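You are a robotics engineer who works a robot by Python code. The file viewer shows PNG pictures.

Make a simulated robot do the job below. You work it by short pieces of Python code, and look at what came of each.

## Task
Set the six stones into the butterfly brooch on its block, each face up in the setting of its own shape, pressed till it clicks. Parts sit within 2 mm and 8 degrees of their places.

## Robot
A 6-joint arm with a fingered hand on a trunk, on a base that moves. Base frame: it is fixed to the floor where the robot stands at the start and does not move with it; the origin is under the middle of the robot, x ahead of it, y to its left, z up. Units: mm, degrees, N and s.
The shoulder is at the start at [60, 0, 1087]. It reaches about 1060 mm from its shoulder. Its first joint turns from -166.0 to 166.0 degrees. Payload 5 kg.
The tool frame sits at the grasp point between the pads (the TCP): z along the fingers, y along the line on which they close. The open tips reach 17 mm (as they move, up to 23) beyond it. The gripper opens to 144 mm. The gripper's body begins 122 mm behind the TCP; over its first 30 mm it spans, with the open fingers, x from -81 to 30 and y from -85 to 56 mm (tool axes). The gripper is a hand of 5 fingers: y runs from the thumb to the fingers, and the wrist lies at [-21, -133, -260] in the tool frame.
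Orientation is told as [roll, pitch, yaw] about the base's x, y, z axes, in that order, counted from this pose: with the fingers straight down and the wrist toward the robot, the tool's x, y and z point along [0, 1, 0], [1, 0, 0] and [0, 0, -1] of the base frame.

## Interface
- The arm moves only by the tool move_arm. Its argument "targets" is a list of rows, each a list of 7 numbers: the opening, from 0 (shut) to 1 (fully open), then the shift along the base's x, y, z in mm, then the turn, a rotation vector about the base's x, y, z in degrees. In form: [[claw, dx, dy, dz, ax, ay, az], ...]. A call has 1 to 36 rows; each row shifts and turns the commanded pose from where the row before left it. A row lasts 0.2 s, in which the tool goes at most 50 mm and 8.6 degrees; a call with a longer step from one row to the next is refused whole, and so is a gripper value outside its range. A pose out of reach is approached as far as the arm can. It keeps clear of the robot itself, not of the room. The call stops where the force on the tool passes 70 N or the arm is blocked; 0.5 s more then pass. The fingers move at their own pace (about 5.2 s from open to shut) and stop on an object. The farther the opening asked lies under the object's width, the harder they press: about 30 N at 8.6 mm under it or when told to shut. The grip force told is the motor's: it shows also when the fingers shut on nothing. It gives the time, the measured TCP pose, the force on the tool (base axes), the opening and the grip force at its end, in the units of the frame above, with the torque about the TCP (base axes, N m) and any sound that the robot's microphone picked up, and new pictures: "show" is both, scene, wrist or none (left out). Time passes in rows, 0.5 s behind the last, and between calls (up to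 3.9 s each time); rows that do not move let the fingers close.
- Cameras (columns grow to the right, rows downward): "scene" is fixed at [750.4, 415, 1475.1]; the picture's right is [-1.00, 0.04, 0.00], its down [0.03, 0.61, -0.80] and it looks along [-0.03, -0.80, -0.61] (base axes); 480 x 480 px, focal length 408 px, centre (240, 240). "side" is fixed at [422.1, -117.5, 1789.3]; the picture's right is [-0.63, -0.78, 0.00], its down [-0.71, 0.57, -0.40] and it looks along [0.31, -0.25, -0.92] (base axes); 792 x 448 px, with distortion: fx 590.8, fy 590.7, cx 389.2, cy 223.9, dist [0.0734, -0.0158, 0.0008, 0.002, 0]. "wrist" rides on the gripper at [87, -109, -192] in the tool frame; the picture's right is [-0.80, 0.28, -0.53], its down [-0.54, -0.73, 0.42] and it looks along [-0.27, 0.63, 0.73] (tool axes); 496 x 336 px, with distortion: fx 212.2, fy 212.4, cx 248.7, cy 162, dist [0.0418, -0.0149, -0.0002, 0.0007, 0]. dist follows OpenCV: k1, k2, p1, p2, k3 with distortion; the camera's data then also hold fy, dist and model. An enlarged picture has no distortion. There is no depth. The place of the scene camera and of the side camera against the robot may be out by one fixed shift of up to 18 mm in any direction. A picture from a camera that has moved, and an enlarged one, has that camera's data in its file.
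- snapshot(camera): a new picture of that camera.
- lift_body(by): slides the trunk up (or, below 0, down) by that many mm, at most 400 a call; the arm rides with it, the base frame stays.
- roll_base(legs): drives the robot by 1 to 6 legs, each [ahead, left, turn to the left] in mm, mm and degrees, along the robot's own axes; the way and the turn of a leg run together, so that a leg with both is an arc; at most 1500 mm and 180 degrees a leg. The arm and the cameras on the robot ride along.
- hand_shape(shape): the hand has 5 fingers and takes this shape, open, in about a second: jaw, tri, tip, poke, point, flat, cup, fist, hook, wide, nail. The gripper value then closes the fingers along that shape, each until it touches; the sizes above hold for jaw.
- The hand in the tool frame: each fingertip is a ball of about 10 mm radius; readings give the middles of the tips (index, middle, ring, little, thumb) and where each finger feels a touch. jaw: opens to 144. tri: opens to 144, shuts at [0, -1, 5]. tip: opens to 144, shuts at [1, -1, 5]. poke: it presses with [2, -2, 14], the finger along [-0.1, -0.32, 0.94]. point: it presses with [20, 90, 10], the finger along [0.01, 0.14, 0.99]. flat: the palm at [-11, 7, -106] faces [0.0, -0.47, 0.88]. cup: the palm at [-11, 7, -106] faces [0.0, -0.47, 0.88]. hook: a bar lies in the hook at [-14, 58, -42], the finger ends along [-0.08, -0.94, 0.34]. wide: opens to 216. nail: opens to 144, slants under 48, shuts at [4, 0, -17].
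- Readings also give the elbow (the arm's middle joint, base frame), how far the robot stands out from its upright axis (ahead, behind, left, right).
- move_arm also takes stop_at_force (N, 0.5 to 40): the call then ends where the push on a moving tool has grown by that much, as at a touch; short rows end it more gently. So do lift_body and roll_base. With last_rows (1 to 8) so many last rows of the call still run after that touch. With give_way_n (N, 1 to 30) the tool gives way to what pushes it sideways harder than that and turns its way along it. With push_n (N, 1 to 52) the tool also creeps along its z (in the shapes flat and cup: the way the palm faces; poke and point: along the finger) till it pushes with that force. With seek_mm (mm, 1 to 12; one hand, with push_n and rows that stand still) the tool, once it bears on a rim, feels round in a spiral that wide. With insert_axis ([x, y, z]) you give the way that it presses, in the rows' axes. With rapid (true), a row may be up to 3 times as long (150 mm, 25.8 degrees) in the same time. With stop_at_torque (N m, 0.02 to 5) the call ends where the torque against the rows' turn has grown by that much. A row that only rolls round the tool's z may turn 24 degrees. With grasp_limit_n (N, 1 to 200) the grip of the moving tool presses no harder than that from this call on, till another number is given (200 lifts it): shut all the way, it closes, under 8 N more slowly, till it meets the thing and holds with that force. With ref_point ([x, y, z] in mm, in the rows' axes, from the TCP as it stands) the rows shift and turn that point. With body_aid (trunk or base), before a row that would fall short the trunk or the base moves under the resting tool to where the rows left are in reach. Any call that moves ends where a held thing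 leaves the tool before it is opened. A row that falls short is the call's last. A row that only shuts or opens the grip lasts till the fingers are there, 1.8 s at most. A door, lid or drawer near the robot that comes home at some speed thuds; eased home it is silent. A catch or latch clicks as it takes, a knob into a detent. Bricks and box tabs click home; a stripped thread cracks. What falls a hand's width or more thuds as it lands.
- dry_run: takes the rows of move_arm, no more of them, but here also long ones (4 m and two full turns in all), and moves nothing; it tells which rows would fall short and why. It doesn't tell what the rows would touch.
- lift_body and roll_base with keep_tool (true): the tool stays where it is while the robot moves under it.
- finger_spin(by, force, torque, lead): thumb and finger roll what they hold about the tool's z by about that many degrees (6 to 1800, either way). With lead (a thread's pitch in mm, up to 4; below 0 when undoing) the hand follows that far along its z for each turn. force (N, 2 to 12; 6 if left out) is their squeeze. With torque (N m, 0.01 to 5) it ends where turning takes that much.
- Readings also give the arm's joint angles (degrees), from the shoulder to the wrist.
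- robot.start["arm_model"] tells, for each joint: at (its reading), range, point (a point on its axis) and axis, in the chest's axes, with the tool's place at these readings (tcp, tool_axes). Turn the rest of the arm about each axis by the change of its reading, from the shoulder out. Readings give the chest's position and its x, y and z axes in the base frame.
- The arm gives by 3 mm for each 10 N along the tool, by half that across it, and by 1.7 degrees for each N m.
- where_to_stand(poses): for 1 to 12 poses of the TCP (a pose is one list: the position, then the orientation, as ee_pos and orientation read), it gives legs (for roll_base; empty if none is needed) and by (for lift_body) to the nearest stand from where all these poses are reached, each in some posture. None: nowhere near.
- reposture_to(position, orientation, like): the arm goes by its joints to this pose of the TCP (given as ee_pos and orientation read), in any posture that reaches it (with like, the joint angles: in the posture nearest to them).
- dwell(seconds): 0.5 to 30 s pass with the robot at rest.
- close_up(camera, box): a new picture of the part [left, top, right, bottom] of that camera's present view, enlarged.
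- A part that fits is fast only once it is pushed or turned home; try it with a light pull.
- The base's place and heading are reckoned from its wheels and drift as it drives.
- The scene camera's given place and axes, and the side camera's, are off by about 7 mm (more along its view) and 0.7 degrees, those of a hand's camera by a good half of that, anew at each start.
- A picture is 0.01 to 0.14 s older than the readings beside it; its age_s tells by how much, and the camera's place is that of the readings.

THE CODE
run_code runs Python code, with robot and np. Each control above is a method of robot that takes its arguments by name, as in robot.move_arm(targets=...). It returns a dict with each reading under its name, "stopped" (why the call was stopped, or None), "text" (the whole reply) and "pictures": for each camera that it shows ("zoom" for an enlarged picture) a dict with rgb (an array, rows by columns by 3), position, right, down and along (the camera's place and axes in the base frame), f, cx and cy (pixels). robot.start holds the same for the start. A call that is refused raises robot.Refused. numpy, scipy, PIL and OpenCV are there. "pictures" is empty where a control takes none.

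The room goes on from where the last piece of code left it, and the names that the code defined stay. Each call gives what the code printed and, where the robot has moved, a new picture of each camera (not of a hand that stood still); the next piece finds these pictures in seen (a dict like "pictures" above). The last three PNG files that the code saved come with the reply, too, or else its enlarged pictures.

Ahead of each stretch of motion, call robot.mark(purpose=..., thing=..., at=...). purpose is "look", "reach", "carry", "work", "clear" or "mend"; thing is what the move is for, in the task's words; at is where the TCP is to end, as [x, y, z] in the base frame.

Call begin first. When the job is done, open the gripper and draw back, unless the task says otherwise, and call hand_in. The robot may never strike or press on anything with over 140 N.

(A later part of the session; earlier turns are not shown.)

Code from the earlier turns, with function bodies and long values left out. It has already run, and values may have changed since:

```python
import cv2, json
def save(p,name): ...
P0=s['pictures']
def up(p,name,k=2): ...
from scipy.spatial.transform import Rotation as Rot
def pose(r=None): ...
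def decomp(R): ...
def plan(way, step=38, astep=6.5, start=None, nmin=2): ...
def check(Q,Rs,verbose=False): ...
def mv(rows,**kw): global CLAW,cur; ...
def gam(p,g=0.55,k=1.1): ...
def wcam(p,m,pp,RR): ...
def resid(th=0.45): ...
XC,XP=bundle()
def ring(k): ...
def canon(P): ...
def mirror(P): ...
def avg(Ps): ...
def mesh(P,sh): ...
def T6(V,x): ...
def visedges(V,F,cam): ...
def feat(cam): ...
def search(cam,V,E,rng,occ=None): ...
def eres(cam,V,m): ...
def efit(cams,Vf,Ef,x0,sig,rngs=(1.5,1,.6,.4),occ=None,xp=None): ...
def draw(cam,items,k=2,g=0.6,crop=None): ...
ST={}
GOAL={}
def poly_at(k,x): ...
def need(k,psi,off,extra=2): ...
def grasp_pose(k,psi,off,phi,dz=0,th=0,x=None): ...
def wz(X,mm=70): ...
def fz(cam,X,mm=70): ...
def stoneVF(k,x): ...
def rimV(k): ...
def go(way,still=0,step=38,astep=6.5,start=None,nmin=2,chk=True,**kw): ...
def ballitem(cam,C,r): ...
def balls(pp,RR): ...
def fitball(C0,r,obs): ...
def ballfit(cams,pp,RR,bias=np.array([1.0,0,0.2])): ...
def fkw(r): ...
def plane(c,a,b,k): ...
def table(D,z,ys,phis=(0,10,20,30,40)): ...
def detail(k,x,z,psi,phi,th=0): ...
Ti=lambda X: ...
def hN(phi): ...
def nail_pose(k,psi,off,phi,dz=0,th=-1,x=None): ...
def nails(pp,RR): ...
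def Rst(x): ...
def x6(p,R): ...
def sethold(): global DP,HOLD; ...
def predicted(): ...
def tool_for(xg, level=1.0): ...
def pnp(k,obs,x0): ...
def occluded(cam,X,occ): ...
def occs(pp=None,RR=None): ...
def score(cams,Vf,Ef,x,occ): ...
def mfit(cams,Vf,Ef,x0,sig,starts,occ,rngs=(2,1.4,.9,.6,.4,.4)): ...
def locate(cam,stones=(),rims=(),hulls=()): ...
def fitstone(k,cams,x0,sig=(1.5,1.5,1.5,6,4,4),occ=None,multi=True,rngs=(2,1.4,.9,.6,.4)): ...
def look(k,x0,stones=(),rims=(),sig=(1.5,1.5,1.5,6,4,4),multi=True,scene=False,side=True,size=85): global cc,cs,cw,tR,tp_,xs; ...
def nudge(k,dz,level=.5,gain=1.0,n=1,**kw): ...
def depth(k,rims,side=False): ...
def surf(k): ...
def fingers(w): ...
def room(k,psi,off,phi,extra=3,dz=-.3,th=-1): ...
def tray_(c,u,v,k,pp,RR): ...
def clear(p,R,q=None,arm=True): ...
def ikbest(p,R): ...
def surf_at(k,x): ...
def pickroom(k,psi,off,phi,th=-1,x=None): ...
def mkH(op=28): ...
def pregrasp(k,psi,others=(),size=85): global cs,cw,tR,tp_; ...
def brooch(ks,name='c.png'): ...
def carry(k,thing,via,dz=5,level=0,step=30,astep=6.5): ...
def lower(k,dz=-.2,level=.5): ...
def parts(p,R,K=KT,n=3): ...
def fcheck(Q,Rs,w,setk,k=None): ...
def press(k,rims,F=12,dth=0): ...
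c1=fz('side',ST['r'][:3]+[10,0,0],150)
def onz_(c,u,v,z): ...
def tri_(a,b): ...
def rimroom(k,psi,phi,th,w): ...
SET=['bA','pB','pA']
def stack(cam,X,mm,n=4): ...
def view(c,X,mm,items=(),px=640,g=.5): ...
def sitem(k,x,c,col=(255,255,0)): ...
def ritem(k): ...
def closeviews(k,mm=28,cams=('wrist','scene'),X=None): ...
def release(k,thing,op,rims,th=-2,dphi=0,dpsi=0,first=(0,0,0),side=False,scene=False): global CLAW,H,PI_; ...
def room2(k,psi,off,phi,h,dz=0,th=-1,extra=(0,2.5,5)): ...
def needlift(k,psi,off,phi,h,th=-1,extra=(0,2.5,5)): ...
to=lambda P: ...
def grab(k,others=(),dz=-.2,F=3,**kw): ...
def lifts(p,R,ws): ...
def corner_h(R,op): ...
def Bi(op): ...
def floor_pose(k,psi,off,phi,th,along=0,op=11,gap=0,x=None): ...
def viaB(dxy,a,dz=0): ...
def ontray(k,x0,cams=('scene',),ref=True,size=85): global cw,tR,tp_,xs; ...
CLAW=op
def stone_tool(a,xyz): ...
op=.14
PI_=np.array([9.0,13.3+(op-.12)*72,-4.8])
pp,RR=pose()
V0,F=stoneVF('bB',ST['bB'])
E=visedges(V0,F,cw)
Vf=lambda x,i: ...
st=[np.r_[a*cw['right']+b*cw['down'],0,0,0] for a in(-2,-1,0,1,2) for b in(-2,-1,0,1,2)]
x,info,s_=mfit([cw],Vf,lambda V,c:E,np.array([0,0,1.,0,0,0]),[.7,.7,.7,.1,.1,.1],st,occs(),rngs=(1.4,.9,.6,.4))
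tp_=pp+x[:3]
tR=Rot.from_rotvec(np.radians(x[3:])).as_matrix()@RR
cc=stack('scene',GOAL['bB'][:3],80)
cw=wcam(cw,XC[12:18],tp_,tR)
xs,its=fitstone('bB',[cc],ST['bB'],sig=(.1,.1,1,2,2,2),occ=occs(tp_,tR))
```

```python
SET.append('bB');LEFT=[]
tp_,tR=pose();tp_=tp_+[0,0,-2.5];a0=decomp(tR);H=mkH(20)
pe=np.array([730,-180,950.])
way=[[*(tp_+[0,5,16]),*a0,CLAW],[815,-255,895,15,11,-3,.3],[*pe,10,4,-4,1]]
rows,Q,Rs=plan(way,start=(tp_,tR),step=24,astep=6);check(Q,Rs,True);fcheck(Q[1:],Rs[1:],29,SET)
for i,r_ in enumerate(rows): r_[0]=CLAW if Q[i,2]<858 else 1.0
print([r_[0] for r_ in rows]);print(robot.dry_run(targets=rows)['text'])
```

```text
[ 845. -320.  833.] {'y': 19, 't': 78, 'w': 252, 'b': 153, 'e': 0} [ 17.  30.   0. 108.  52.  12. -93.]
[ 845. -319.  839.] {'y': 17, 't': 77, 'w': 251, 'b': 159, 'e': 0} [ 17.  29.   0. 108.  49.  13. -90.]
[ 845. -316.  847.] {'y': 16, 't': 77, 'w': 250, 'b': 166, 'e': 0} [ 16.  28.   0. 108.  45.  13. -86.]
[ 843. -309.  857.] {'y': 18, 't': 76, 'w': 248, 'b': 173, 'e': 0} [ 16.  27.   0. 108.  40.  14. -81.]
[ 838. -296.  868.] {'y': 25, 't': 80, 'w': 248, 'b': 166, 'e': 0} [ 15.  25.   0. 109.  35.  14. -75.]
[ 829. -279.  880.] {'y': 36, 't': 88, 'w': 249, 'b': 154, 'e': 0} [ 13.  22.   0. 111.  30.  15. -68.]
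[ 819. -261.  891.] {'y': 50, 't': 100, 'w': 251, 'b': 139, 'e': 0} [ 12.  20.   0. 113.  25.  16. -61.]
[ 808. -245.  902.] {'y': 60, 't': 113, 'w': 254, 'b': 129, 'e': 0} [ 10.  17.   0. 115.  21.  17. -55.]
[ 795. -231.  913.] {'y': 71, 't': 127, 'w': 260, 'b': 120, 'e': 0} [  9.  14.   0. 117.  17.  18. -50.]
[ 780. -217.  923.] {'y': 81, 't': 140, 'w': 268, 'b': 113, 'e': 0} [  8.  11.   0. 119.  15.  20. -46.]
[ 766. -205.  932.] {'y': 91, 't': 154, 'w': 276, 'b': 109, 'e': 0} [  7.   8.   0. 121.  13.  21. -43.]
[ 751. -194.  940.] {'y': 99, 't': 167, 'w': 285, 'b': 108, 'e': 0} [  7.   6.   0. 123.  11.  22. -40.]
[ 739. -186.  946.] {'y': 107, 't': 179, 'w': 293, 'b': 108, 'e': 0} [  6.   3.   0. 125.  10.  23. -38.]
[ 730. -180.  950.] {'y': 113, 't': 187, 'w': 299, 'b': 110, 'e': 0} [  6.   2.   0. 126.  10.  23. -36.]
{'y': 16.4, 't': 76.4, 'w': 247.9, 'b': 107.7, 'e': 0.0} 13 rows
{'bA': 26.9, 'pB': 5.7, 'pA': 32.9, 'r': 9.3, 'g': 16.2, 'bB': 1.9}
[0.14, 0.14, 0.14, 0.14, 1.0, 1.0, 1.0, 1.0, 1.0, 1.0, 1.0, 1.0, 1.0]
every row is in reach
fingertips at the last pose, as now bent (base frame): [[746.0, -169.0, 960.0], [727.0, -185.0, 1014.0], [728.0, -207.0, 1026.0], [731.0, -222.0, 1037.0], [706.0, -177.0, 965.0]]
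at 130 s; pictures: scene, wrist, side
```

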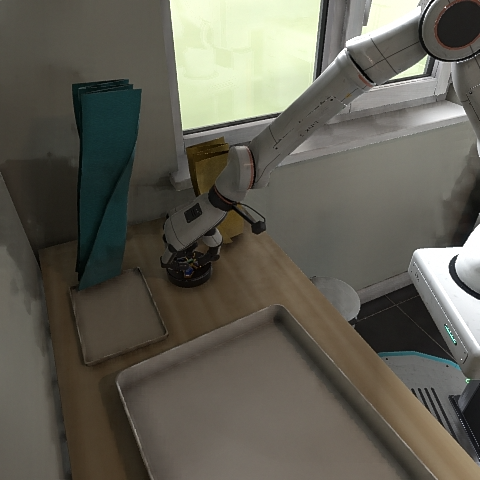

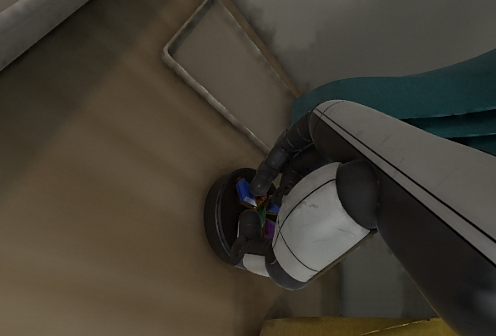

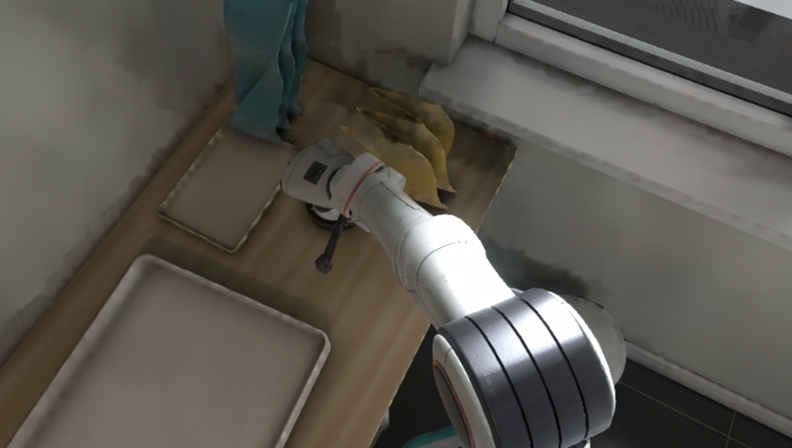

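```python
robot.mark(purpose='clear',thing='butterfly brooch',at=list(pe))
mv(rows)
brooch(['bA','bB','pA','pB','g','r'])
up(gam(fz('side',np.array([857,-335,833.]),120)),'a.png',1.7);up(gam(fz('scene',np.array([857,-333,835.]),125)),'b.png',2.2)
```

```text
{'stopped': None, 'clock': 133.1, 'ee_pos': [726.4, -177.4, 946.1], 'orientation': [-4.3, 4.5, 10.0], 'wrist_force': [-0.1, -0.7, -0.2], 'moment': [-0.04, 0.0, -0.01], 'gripper_width': 131.2, 'gripper_force': 0.0}
{'fingertips': [[0.3, 81.4, 4.2], [-11.8, -6.4, -67.2], [-34.5, -10.6, -78.0], [-51.3, -11.6, -87.8], [-0.5, -82.3, 2.8]], 'joint angles': [5.0, 1.8, 0.0, 126.2, 8.1, 23.2, -34.3], 'elbow': [268.0, -167.7, 1437.6], "joints allow a turn about the tool's z of": [0.0, 0.0], 'robot x, y, heading': [161.9, -166.0, -0.2], 'chest position': [160.8, -164.4, 1087.5]}
bA rel [ 0.08 -0.01 -2.05  0.34 -1.2   0.07] (0.033, [155, 163]) 147
bB rel [ 0.12 -0.11 -2.38 -0.57 -0.59  0.32] (0.024, [174, 139]) 128
pA rel [ 0.47 -0.07 -2.64  1.09  0.95 -2.23] (0.028, [142, 118]) 110
pB rel [ 0.16  0.03 -1.97  1.36 -0.63 -1.33] (0.038, [140, 130]) 105
g rel [ 0.58 -0.33 -2.21 -0.21 -2.53 -1.76] (0.029, [123, 97]) 103
r rel [ 0.05  0.02 -2.12  0.37 -0.3  -0.77] (0.02, [82, 73]) 70
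at 136 s; pictures: scene, wrist, side, c.png, a.png, b.png
```

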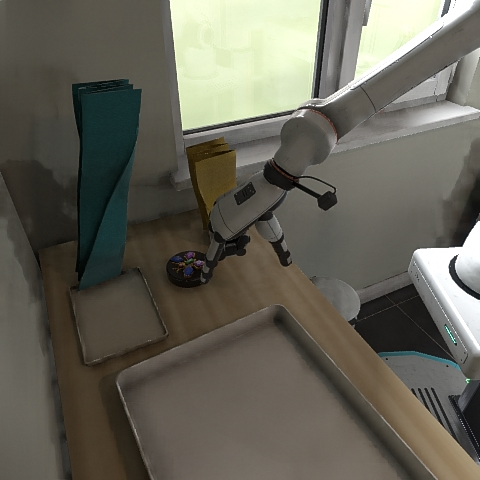

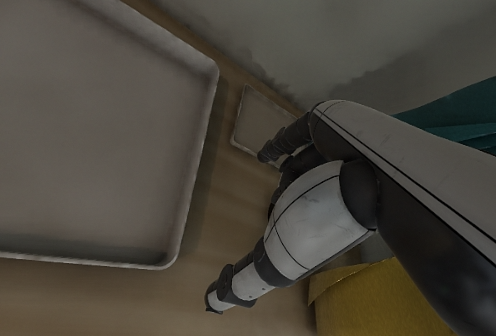

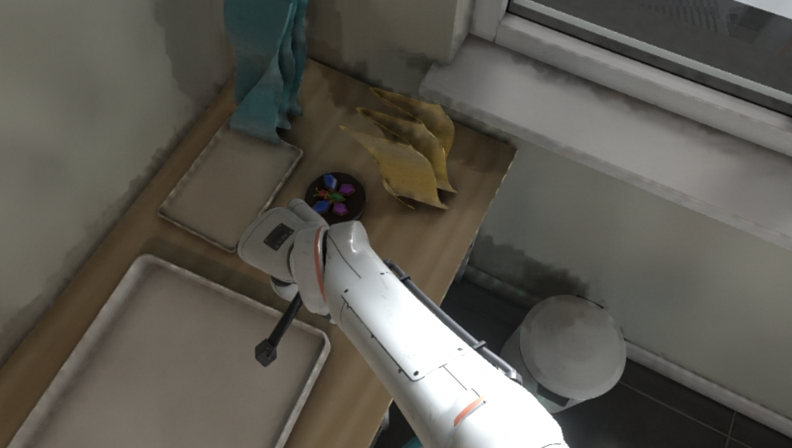

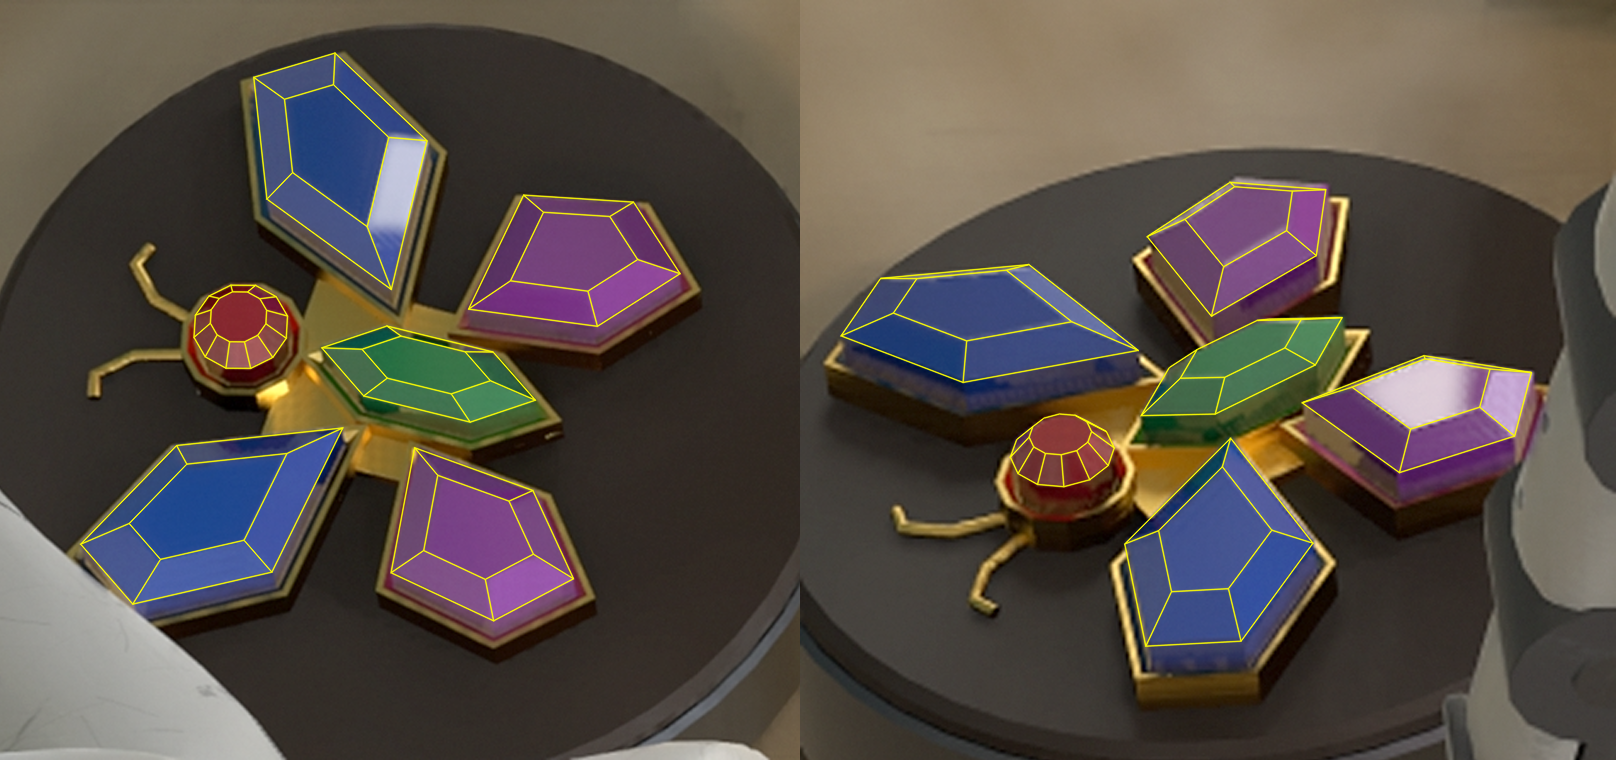

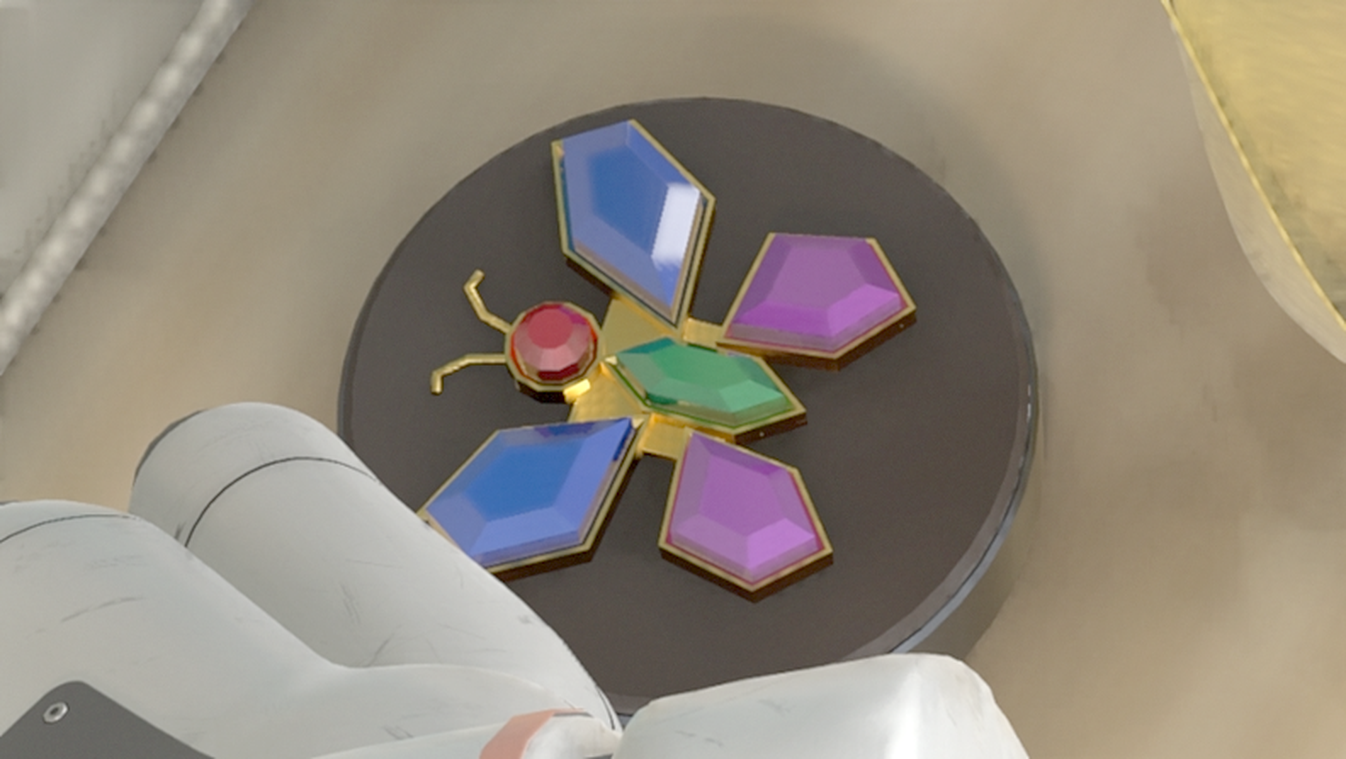

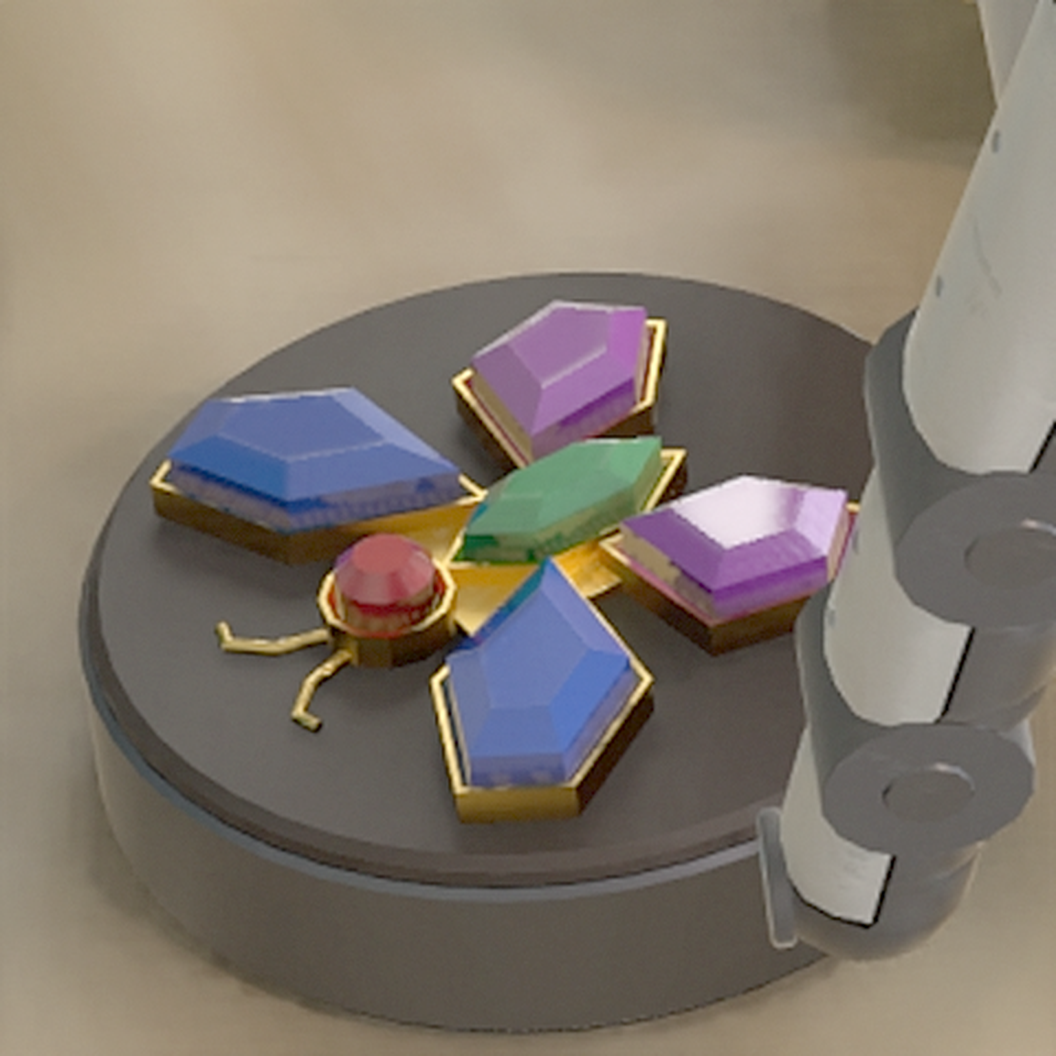

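```python
c3=fz('side',np.array([1032.83,-108.73,806.02])+[10,0,0],150)
save(cv2.resize(np.hstack([gam(c1)[:,200:700],gam(c3)[:,200:700]]),None,fx=1.5,fy=1.5),'a.png')
a=robot.snapshot(camera='side')['pictures']['side']
save(cv2.resize(np.hstack([gam(P0['side'])[:340,100:520],gam(a)[:340,100:520]]),None,fx=1.8,fy=1.8),'b.png')
```

```text
at 138 s; pictures: a.png, b.png
```

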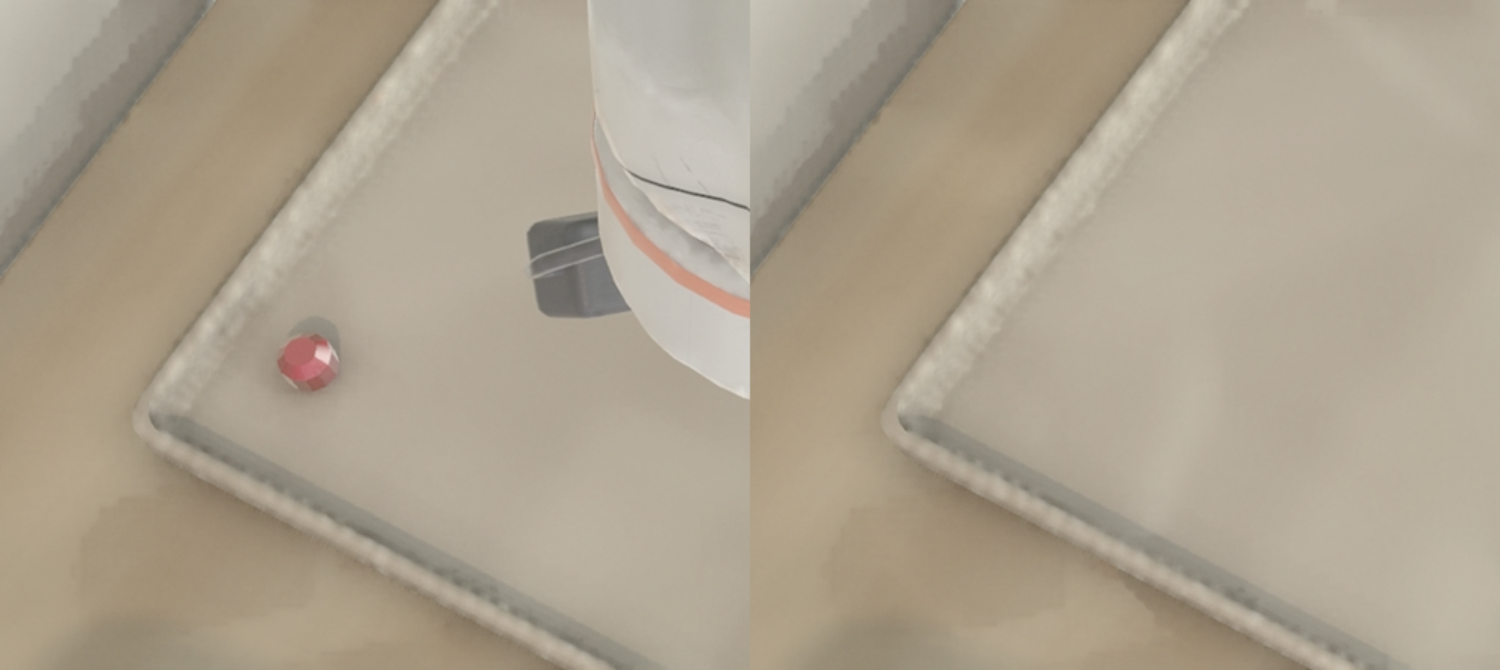

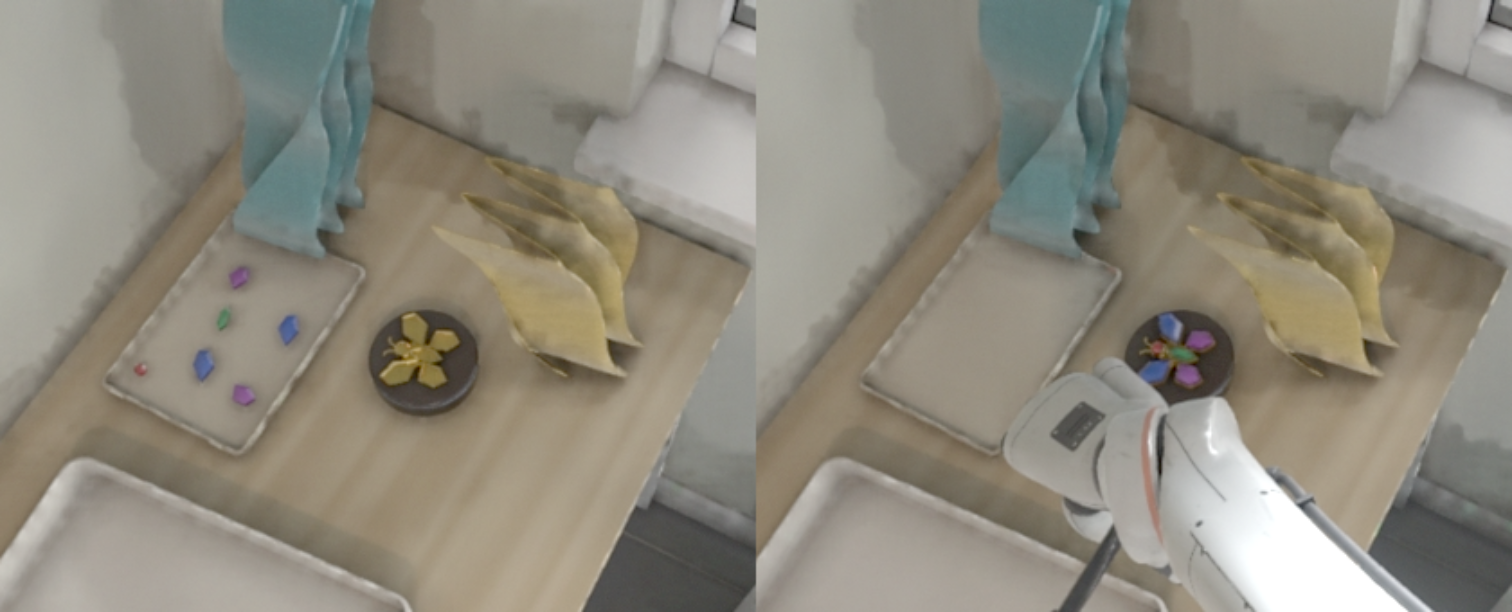

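Request:
hand_in()

```text
Handed in.
```

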